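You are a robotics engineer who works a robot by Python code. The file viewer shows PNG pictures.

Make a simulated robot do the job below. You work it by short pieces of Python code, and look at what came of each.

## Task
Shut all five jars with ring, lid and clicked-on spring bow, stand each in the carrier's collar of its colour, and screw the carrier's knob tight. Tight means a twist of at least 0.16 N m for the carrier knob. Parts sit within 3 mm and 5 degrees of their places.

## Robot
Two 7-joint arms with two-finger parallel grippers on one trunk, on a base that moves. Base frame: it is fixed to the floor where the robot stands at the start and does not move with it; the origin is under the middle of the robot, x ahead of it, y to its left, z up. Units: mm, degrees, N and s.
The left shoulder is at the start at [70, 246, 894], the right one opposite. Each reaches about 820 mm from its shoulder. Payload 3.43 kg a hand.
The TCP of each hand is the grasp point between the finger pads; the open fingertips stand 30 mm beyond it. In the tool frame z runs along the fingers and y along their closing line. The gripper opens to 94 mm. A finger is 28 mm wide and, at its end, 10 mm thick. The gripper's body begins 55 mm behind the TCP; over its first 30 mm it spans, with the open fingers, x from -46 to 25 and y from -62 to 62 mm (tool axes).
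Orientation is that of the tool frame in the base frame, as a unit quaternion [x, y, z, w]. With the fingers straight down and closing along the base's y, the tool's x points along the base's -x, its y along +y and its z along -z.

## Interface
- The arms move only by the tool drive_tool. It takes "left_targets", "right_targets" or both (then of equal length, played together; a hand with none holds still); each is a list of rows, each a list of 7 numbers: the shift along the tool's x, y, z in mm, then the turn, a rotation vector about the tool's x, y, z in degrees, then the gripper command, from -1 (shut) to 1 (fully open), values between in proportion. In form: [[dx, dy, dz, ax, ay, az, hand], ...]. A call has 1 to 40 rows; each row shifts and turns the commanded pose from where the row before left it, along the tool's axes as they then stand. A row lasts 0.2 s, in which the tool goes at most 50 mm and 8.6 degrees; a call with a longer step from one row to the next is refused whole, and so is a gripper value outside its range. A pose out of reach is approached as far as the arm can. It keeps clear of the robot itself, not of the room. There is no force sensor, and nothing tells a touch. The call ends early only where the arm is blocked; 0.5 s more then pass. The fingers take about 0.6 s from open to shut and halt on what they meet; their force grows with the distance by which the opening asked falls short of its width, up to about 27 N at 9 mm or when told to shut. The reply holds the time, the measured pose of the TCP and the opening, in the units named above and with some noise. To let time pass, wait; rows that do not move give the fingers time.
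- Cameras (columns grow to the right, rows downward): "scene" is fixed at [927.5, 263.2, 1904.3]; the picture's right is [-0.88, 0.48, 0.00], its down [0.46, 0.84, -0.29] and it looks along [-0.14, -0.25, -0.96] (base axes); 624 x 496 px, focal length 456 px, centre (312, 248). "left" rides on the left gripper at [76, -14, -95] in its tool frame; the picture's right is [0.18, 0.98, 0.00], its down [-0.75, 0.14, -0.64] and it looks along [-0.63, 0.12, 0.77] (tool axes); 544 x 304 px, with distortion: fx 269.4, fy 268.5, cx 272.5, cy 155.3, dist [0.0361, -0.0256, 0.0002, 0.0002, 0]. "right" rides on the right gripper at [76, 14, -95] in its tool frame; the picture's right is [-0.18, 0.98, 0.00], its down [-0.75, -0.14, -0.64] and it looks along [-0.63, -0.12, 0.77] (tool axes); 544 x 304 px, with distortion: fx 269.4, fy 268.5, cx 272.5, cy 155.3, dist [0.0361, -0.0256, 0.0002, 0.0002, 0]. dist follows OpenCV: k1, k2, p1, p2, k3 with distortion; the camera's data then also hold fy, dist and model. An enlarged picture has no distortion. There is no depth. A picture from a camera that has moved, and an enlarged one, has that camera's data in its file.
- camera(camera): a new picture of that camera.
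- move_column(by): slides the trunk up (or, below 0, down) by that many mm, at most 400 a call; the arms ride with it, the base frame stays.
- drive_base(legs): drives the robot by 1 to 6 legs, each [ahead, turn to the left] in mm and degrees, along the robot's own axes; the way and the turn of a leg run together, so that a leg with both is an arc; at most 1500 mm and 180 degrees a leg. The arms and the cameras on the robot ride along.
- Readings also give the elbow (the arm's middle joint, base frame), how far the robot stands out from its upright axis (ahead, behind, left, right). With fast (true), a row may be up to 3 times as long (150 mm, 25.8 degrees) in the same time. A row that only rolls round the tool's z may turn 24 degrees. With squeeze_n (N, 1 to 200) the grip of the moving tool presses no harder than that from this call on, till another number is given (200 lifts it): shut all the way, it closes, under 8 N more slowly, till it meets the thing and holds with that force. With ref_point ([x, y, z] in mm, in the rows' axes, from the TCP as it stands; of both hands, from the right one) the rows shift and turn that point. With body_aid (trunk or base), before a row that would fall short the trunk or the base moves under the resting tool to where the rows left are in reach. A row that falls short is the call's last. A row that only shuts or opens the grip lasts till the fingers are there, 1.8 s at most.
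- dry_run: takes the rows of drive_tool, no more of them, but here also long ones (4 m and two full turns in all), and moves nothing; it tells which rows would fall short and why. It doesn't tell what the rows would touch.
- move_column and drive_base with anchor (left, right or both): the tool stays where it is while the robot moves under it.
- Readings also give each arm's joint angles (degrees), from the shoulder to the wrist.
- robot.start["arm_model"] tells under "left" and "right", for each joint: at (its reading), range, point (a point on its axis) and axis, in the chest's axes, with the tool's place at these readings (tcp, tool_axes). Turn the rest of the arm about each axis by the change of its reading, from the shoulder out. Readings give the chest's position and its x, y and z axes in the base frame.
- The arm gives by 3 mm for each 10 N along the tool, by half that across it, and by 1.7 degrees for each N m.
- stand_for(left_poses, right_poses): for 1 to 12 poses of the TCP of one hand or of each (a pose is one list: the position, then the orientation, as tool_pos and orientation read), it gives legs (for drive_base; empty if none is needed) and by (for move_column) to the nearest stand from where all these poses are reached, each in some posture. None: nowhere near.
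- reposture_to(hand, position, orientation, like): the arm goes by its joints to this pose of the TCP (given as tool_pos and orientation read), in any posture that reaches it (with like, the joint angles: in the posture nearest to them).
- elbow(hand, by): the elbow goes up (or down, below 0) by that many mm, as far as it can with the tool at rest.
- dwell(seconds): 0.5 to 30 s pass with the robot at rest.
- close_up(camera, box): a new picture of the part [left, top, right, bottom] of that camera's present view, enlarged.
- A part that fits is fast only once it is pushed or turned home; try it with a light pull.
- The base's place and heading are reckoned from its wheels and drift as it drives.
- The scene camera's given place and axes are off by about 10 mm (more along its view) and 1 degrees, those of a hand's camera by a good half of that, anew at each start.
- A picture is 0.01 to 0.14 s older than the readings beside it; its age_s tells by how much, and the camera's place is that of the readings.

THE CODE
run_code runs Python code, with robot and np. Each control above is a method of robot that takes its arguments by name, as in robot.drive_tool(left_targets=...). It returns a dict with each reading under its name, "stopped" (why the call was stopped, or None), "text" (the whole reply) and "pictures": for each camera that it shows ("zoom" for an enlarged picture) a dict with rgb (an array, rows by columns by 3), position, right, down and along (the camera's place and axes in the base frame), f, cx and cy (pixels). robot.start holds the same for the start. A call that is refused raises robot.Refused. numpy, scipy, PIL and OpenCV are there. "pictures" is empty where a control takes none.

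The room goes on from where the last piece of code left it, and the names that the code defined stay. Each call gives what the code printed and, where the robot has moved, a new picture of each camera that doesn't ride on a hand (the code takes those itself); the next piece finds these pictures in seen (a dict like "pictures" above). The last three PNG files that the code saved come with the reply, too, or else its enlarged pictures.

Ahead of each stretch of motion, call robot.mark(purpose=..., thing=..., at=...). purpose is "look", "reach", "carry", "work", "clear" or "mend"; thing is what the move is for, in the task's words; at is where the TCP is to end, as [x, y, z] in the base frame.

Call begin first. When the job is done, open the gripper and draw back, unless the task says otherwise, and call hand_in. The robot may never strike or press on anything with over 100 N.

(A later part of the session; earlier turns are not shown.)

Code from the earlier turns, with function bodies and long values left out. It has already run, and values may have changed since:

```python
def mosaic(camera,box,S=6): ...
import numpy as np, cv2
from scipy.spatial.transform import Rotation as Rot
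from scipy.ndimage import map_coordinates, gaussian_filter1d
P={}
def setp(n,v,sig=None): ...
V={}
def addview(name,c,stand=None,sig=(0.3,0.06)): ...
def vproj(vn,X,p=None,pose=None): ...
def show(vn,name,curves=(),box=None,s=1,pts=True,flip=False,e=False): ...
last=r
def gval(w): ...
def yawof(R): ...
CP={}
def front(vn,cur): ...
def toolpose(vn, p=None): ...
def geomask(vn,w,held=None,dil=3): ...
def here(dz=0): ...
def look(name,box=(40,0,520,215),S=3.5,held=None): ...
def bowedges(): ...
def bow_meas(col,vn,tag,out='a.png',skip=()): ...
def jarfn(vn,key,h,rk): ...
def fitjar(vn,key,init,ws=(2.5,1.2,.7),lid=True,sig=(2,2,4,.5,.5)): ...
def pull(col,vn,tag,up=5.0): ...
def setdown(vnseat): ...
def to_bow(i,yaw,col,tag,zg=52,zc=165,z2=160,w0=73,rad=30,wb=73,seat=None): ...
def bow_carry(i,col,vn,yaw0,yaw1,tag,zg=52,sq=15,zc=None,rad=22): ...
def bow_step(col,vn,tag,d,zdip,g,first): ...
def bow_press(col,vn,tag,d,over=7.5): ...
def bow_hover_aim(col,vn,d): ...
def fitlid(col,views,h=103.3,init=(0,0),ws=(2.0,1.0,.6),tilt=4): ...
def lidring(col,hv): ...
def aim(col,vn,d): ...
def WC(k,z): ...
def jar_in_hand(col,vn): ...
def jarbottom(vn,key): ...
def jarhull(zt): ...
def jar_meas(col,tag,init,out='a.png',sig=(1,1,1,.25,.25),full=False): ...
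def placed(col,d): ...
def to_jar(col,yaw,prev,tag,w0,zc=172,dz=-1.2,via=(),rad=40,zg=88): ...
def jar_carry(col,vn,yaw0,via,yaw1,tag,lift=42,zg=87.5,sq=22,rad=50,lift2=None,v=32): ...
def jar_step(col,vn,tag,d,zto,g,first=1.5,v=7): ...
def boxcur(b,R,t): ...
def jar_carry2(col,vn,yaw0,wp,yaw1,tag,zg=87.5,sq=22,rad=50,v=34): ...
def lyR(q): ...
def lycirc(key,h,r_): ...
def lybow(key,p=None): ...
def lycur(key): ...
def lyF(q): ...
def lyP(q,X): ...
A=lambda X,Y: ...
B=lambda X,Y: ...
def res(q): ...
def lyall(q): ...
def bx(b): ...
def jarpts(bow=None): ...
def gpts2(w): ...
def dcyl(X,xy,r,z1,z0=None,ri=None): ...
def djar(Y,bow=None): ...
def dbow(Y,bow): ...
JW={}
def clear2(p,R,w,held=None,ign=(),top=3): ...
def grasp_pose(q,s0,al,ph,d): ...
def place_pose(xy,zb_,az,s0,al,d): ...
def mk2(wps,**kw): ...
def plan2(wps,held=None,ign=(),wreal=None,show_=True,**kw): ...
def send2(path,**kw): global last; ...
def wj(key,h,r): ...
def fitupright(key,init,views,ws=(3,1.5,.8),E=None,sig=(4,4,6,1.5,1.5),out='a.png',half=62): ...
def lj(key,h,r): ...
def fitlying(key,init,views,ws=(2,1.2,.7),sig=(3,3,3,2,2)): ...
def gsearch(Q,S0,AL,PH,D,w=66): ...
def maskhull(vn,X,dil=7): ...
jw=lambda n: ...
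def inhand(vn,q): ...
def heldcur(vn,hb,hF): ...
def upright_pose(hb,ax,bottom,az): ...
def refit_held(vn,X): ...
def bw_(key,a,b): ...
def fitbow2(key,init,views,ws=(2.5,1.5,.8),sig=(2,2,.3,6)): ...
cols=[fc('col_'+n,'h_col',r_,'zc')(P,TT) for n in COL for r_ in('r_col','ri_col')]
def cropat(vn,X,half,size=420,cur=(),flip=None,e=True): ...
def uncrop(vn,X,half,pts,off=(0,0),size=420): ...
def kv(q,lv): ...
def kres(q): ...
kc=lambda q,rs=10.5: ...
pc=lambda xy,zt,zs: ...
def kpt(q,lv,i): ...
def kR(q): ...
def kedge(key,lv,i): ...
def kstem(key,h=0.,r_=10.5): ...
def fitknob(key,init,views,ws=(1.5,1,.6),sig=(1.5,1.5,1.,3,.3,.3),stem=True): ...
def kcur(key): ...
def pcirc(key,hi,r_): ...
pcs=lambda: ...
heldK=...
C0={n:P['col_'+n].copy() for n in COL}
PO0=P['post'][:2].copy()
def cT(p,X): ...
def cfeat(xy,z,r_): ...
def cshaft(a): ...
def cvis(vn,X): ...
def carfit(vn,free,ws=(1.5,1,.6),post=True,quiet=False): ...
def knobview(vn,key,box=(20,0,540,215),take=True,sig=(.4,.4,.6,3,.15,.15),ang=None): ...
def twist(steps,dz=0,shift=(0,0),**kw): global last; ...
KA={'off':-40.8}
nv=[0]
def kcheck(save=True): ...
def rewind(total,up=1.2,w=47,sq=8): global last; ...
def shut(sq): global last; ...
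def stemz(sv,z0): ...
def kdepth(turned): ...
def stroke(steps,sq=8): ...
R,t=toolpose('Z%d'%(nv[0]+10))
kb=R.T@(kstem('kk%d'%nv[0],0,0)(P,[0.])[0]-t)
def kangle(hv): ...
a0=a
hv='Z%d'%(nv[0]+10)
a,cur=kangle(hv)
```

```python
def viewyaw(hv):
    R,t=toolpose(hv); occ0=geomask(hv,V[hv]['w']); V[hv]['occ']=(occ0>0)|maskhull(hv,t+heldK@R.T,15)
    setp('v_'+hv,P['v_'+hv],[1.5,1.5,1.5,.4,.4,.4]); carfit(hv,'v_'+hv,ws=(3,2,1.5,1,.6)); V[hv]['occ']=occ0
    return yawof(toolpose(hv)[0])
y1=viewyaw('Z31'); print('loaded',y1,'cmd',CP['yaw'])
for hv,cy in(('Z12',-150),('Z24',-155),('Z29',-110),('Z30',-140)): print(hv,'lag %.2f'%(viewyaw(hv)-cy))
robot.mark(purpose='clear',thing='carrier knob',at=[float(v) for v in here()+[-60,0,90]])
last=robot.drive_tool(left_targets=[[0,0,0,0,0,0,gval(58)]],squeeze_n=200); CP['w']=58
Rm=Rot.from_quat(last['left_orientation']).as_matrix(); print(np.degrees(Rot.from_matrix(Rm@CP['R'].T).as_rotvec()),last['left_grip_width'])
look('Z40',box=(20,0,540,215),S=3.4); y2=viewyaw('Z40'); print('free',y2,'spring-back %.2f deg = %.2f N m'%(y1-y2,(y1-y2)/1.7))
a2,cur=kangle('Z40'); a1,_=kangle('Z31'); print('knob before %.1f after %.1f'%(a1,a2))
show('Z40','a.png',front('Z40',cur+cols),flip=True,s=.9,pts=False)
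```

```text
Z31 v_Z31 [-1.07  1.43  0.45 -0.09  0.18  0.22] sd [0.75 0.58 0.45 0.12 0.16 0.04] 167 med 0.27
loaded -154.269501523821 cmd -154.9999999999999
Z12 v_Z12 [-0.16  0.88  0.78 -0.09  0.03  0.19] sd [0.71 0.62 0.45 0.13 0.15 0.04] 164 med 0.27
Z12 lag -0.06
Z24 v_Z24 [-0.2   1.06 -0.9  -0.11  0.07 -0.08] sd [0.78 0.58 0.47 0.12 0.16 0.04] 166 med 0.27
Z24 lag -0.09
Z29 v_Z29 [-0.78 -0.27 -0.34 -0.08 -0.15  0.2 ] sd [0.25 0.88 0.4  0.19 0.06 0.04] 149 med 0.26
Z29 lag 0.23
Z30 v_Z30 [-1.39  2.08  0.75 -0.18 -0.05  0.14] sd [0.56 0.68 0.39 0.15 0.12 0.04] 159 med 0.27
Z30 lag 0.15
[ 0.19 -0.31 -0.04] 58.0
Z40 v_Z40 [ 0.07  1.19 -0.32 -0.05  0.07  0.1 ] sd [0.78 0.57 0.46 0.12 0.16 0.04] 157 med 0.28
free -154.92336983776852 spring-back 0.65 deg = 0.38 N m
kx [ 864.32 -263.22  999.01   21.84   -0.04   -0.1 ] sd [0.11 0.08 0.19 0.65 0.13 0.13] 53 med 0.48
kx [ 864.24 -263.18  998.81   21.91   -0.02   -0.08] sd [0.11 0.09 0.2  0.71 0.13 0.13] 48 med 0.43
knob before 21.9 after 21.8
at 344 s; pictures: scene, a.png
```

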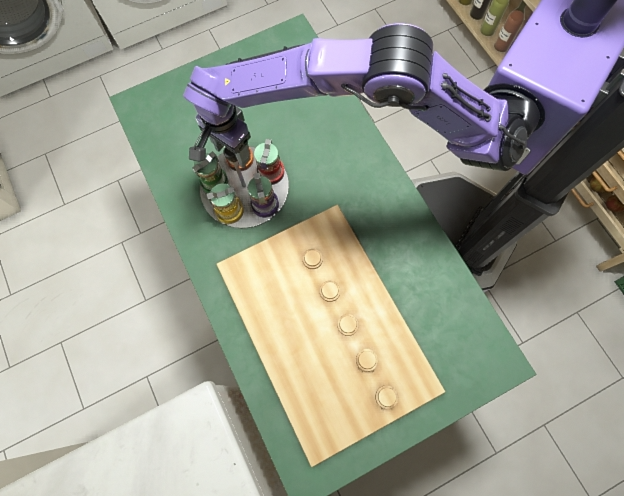

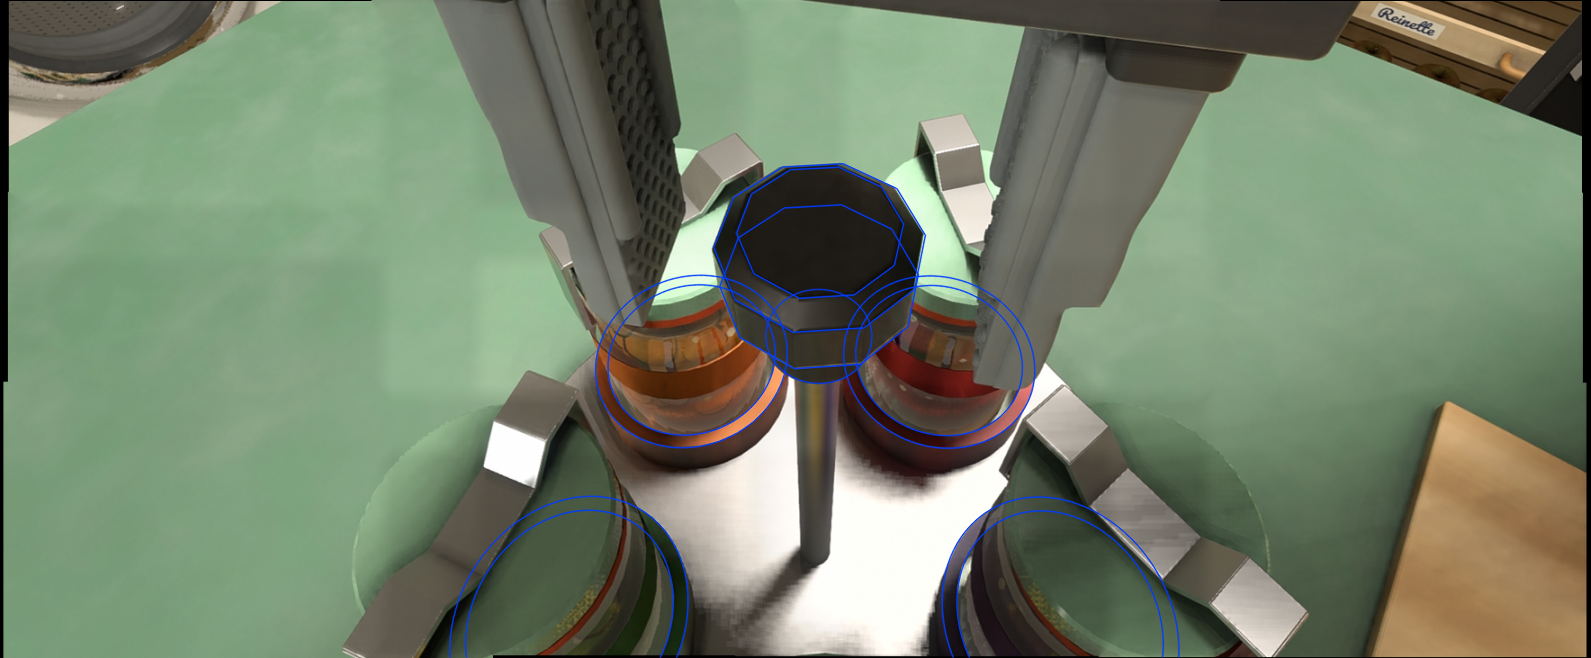

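```python
end=here()+[-120,-40,85]
pth,c,ok=plan2([(here(52),CP['R'],80),(end,CP['R'],94)],v=32,acc=12,rad=14); assert ok and c>8
robot.mark(purpose='clear',thing='carrier knob',at=[float(v) for v in end])
send2(pth)
c=mosaic('scene',[185,115,295,235],8); addview('Sf',c)
setp('cp',P['cp'],[3,3,8]); cur=carfit('Sf','cp',post=False)
cur=[]
for n,k,a in[('orange','fO',-18),('red','fR',50),('green','fG',14.7),('yellow','fY',-12),('purple','fP',74.5)]:
    print('---',n)
    cur+=fitupright(k,[*JW[n][0][:2],854.4,0,0],['Sf'],ws=(1.5,1,.6),sig=(2,2,.2,.05,.05),E=[(48.5,29.1,'near'),(67.2,29.1,'near')],half=50)
    cur+=fitupright(k+'l',[*P[k][:2],854.4,0,0],['Sf'],ws=(1.8,1,.6),sig=(2,2,.2,.05,.05),E=[(102.,27.9,'far'),(94.2,27.9,'near')],half=70)
    cur+=fitbow2(k+'b',[*P[k][:2],854.4,a],['Sf'],sig=(2,2,.2,4))
    print('jar-collar',P[k][:2]-cT(P,[np.r_[C0[n],0]])[0,:2],'lid-jar',P[k+'l'][:2]-P[k][:2],'bow-jar',P[k+'b'][:2]-P[k][:2])
show('Sf','a.png',[],s=1.4,pts=False)
look('Zf',box=(0,0,544,230),S=3); show('Zf','b.png',[],flip=True,s=1,pts=False)
```

```text
10 rows; max step 29.0 mm 0.0 deg; [('finger.post', (24.0, 0)), ('finger.jar_purple', (47.3, 0)), ('finger.jar_green', (77.4, 2)), ('finger.jar_red', (101.6, 3)), ('finger.jar_orange', (105.3, 4))] every row is in reach
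t 345.9 pos [743.7, -305.5, 1126.4] err [ 0.89 -0.58 -0.42] [ 0.19 -0.31 -0.04] w 92.4 q [161.   8. -10.  93.  18. -79. -80.] elbow [542.4, -57.4, 1421.2] chz 1161.3
Sf cp [-0.13  0.04 -0.01] sd [0.03 0.04 0.03] 334 med 0.22
--- orange
fO [ 841.56 -334.63  854.4     0.      0.  ] sd [0.23 0.15 0.2  0.05 0.05] {('Sf', 0): (19, 0.27), ('Sf', 1): (16, 0.75)}
fOl [ 841.41 -334.72  854.41   -0.     -0.  ] sd [0.16 0.18 0.2  0.05 0.05] {('Sf', 0): (18, 0.32), ('Sf', 1): (11, 0.26)}
fOb [ 840.86 -334.32  854.39  -18.01] sd [0.09 0.14 0.2  0.17] 55 med 0.31
jar-collar [1.18 1.04] lid-jar [-0.15 -0.09] bow-jar [-0.7   0.31]
--- red
fR [ 789.11 -262.42  854.39   -0.      0.  ] sd [0.17 0.15 0.2  0.05 0.05] {('Sf', 0): (25, 0.2), ('Sf', 1): (25, 0.91)}
fRl [ 789.77 -263.18  854.41   -0.      0.  ] sd [0.13 0.15 0.2  0.05 0.05] {('Sf', 0): (19, 0.32), ('Sf', 1): (20, 0.2)}
fRb [ 788.97 -261.97  854.41   50.41] sd [0.08 0.14 0.2  0.16] 56 med 0.63
jar-collar [0.62 0.63] lid-jar [ 0.67 -0.76] bow-jar [-0.14  0.44]
--- green
fG [ 925.58 -308.44  854.4    -0.      0.  ] sd [0.18 0.15 0.2  0.05 0.05] {('Sf', 0): (25, 0.34), ('Sf', 1): (25, 0.99)}
fGl [ 925.27 -308.8   854.42   -0.     -0.  ] sd [0.14 0.16 0.2  0.05 0.05] {('Sf', 0): (21, 0.28), ('Sf', 1): (24, 0.55)}
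fGb [ 925.91 -308.29  854.38   14.7 ] sd [0.08 0.13 0.2  0.16] 56 med 0.34
jar-collar [0.09 0.22] lid-jar [-0.31 -0.36] bow-jar [0.33 0.15]
--- yellow
fY [ 926.8  -218.11  854.4     0.      0.  ] sd [0.16 0.13 0.2  0.05 0.05] {('Sf', 0): (25, 0.35), ('Sf', 1): (25, 0.43)}
fYl [ 925.67 -218.08  854.41   -0.     -0.  ] sd [0.12 0.14 0.2  0.05 0.05] {('Sf', 0): (22, 0.09), ('Sf', 1): (25, 0.18)}
fYb [ 926.39 -218.06  854.37  -11.98] sd [0.11 0.12 0.2  0.16] 56 med 0.45
jar-collar [0.63 1.26] lid-jar [-1.13  0.03] bow-jar [-0.4   0.05]
--- purple
fP [ 842.52 -191.95  854.4     0.      0.  ] sd [0.17 0.13 0.2  0.05 0.05] {('Sf', 0): (23, 0.48), ('Sf', 1): (25, 0.66)}
fPl [ 841.66 -193.07  854.4     0.      0.  ] sd [0.11 0.14 0.2  0.05 0.05] {('Sf', 0): (21, 0.2), ('Sf', 1): (20, 0.33)}
fPb [ 842.6  -191.6   854.37   74.35] sd [0.07 0.13 0.2  0.16] 56 med 0.68
jar-collar [ 1.03 -0.8 ] lid-jar [-0.86 -1.12] bow-jar [0.08 0.35]
at 346 s; pictures: scene, a.png, b.png
```

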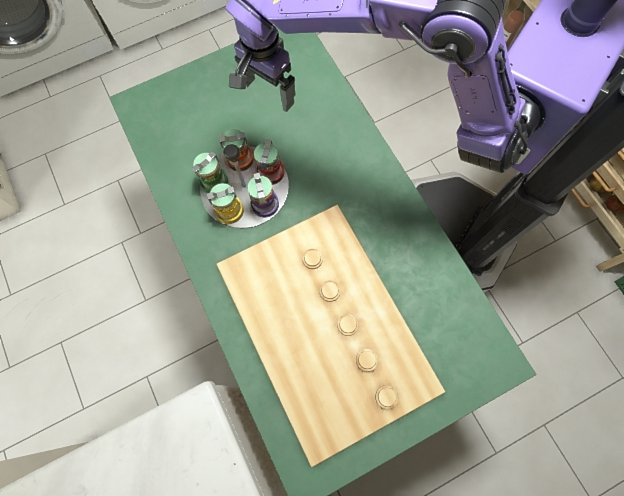

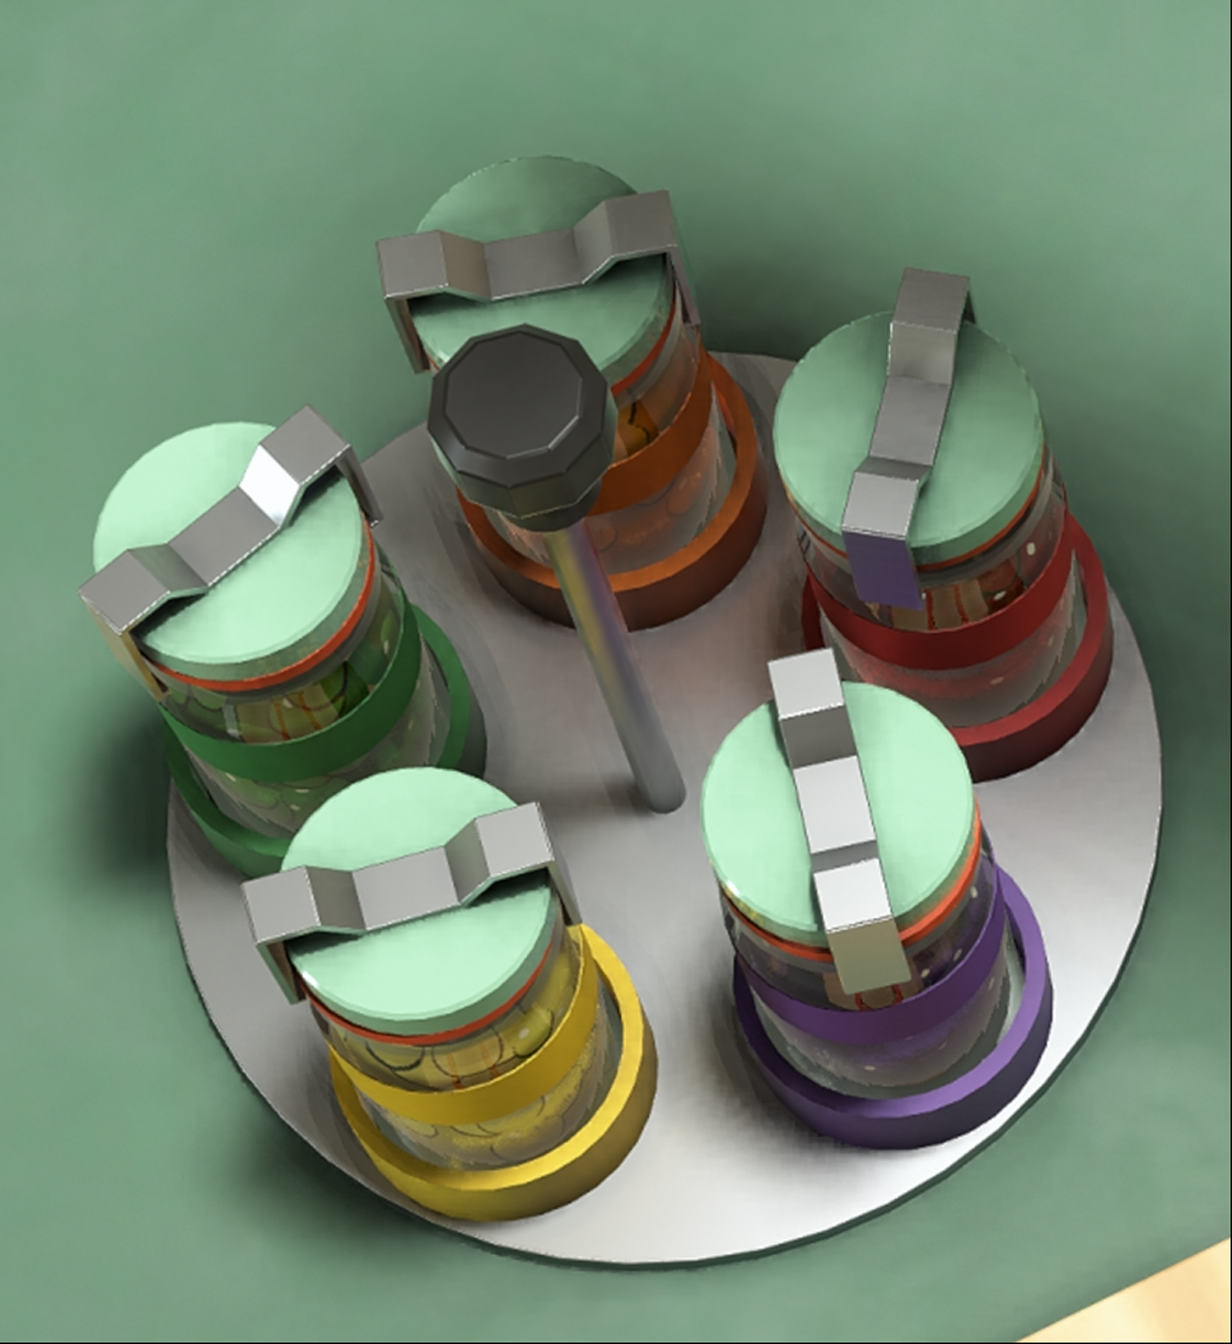

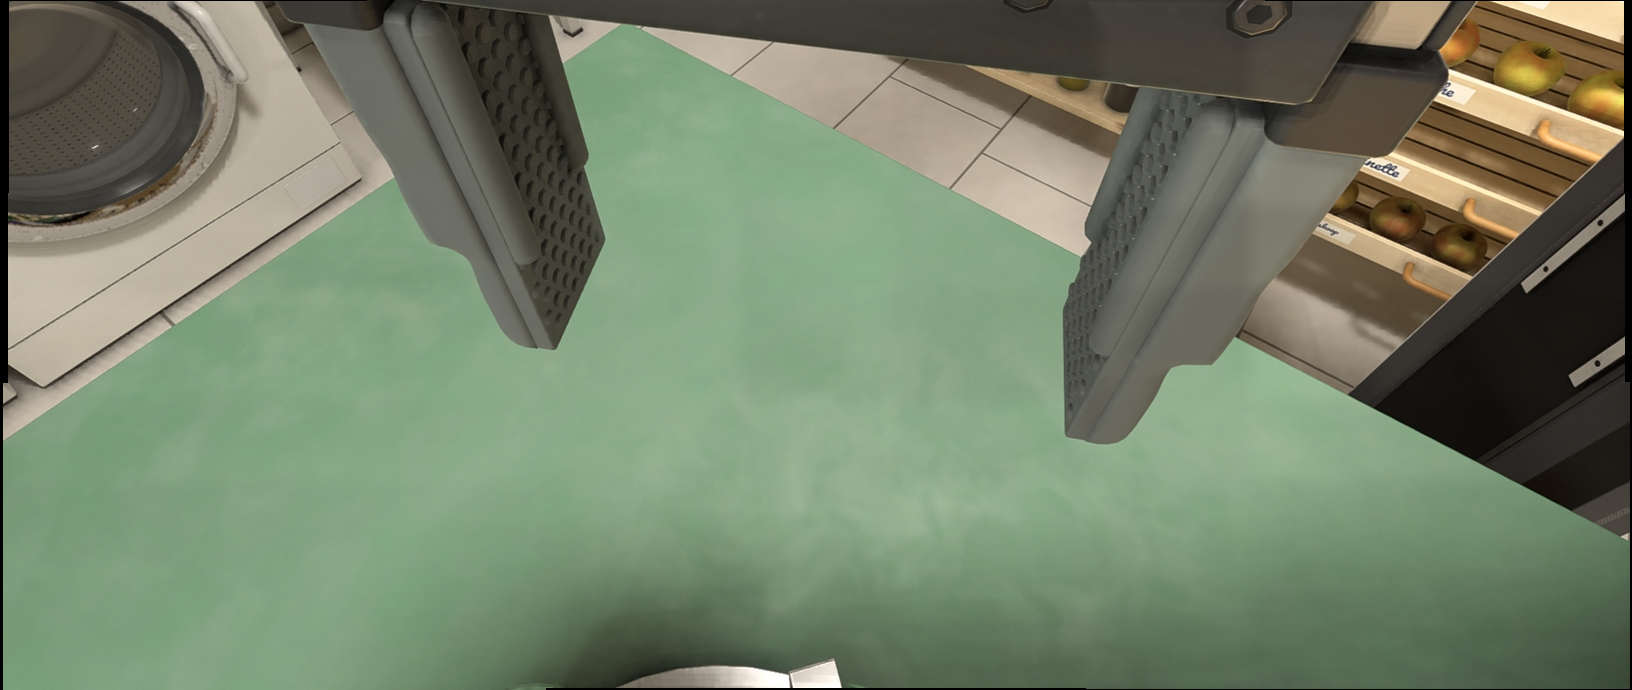

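Request:
hand_in()

```text
Handed in.
```

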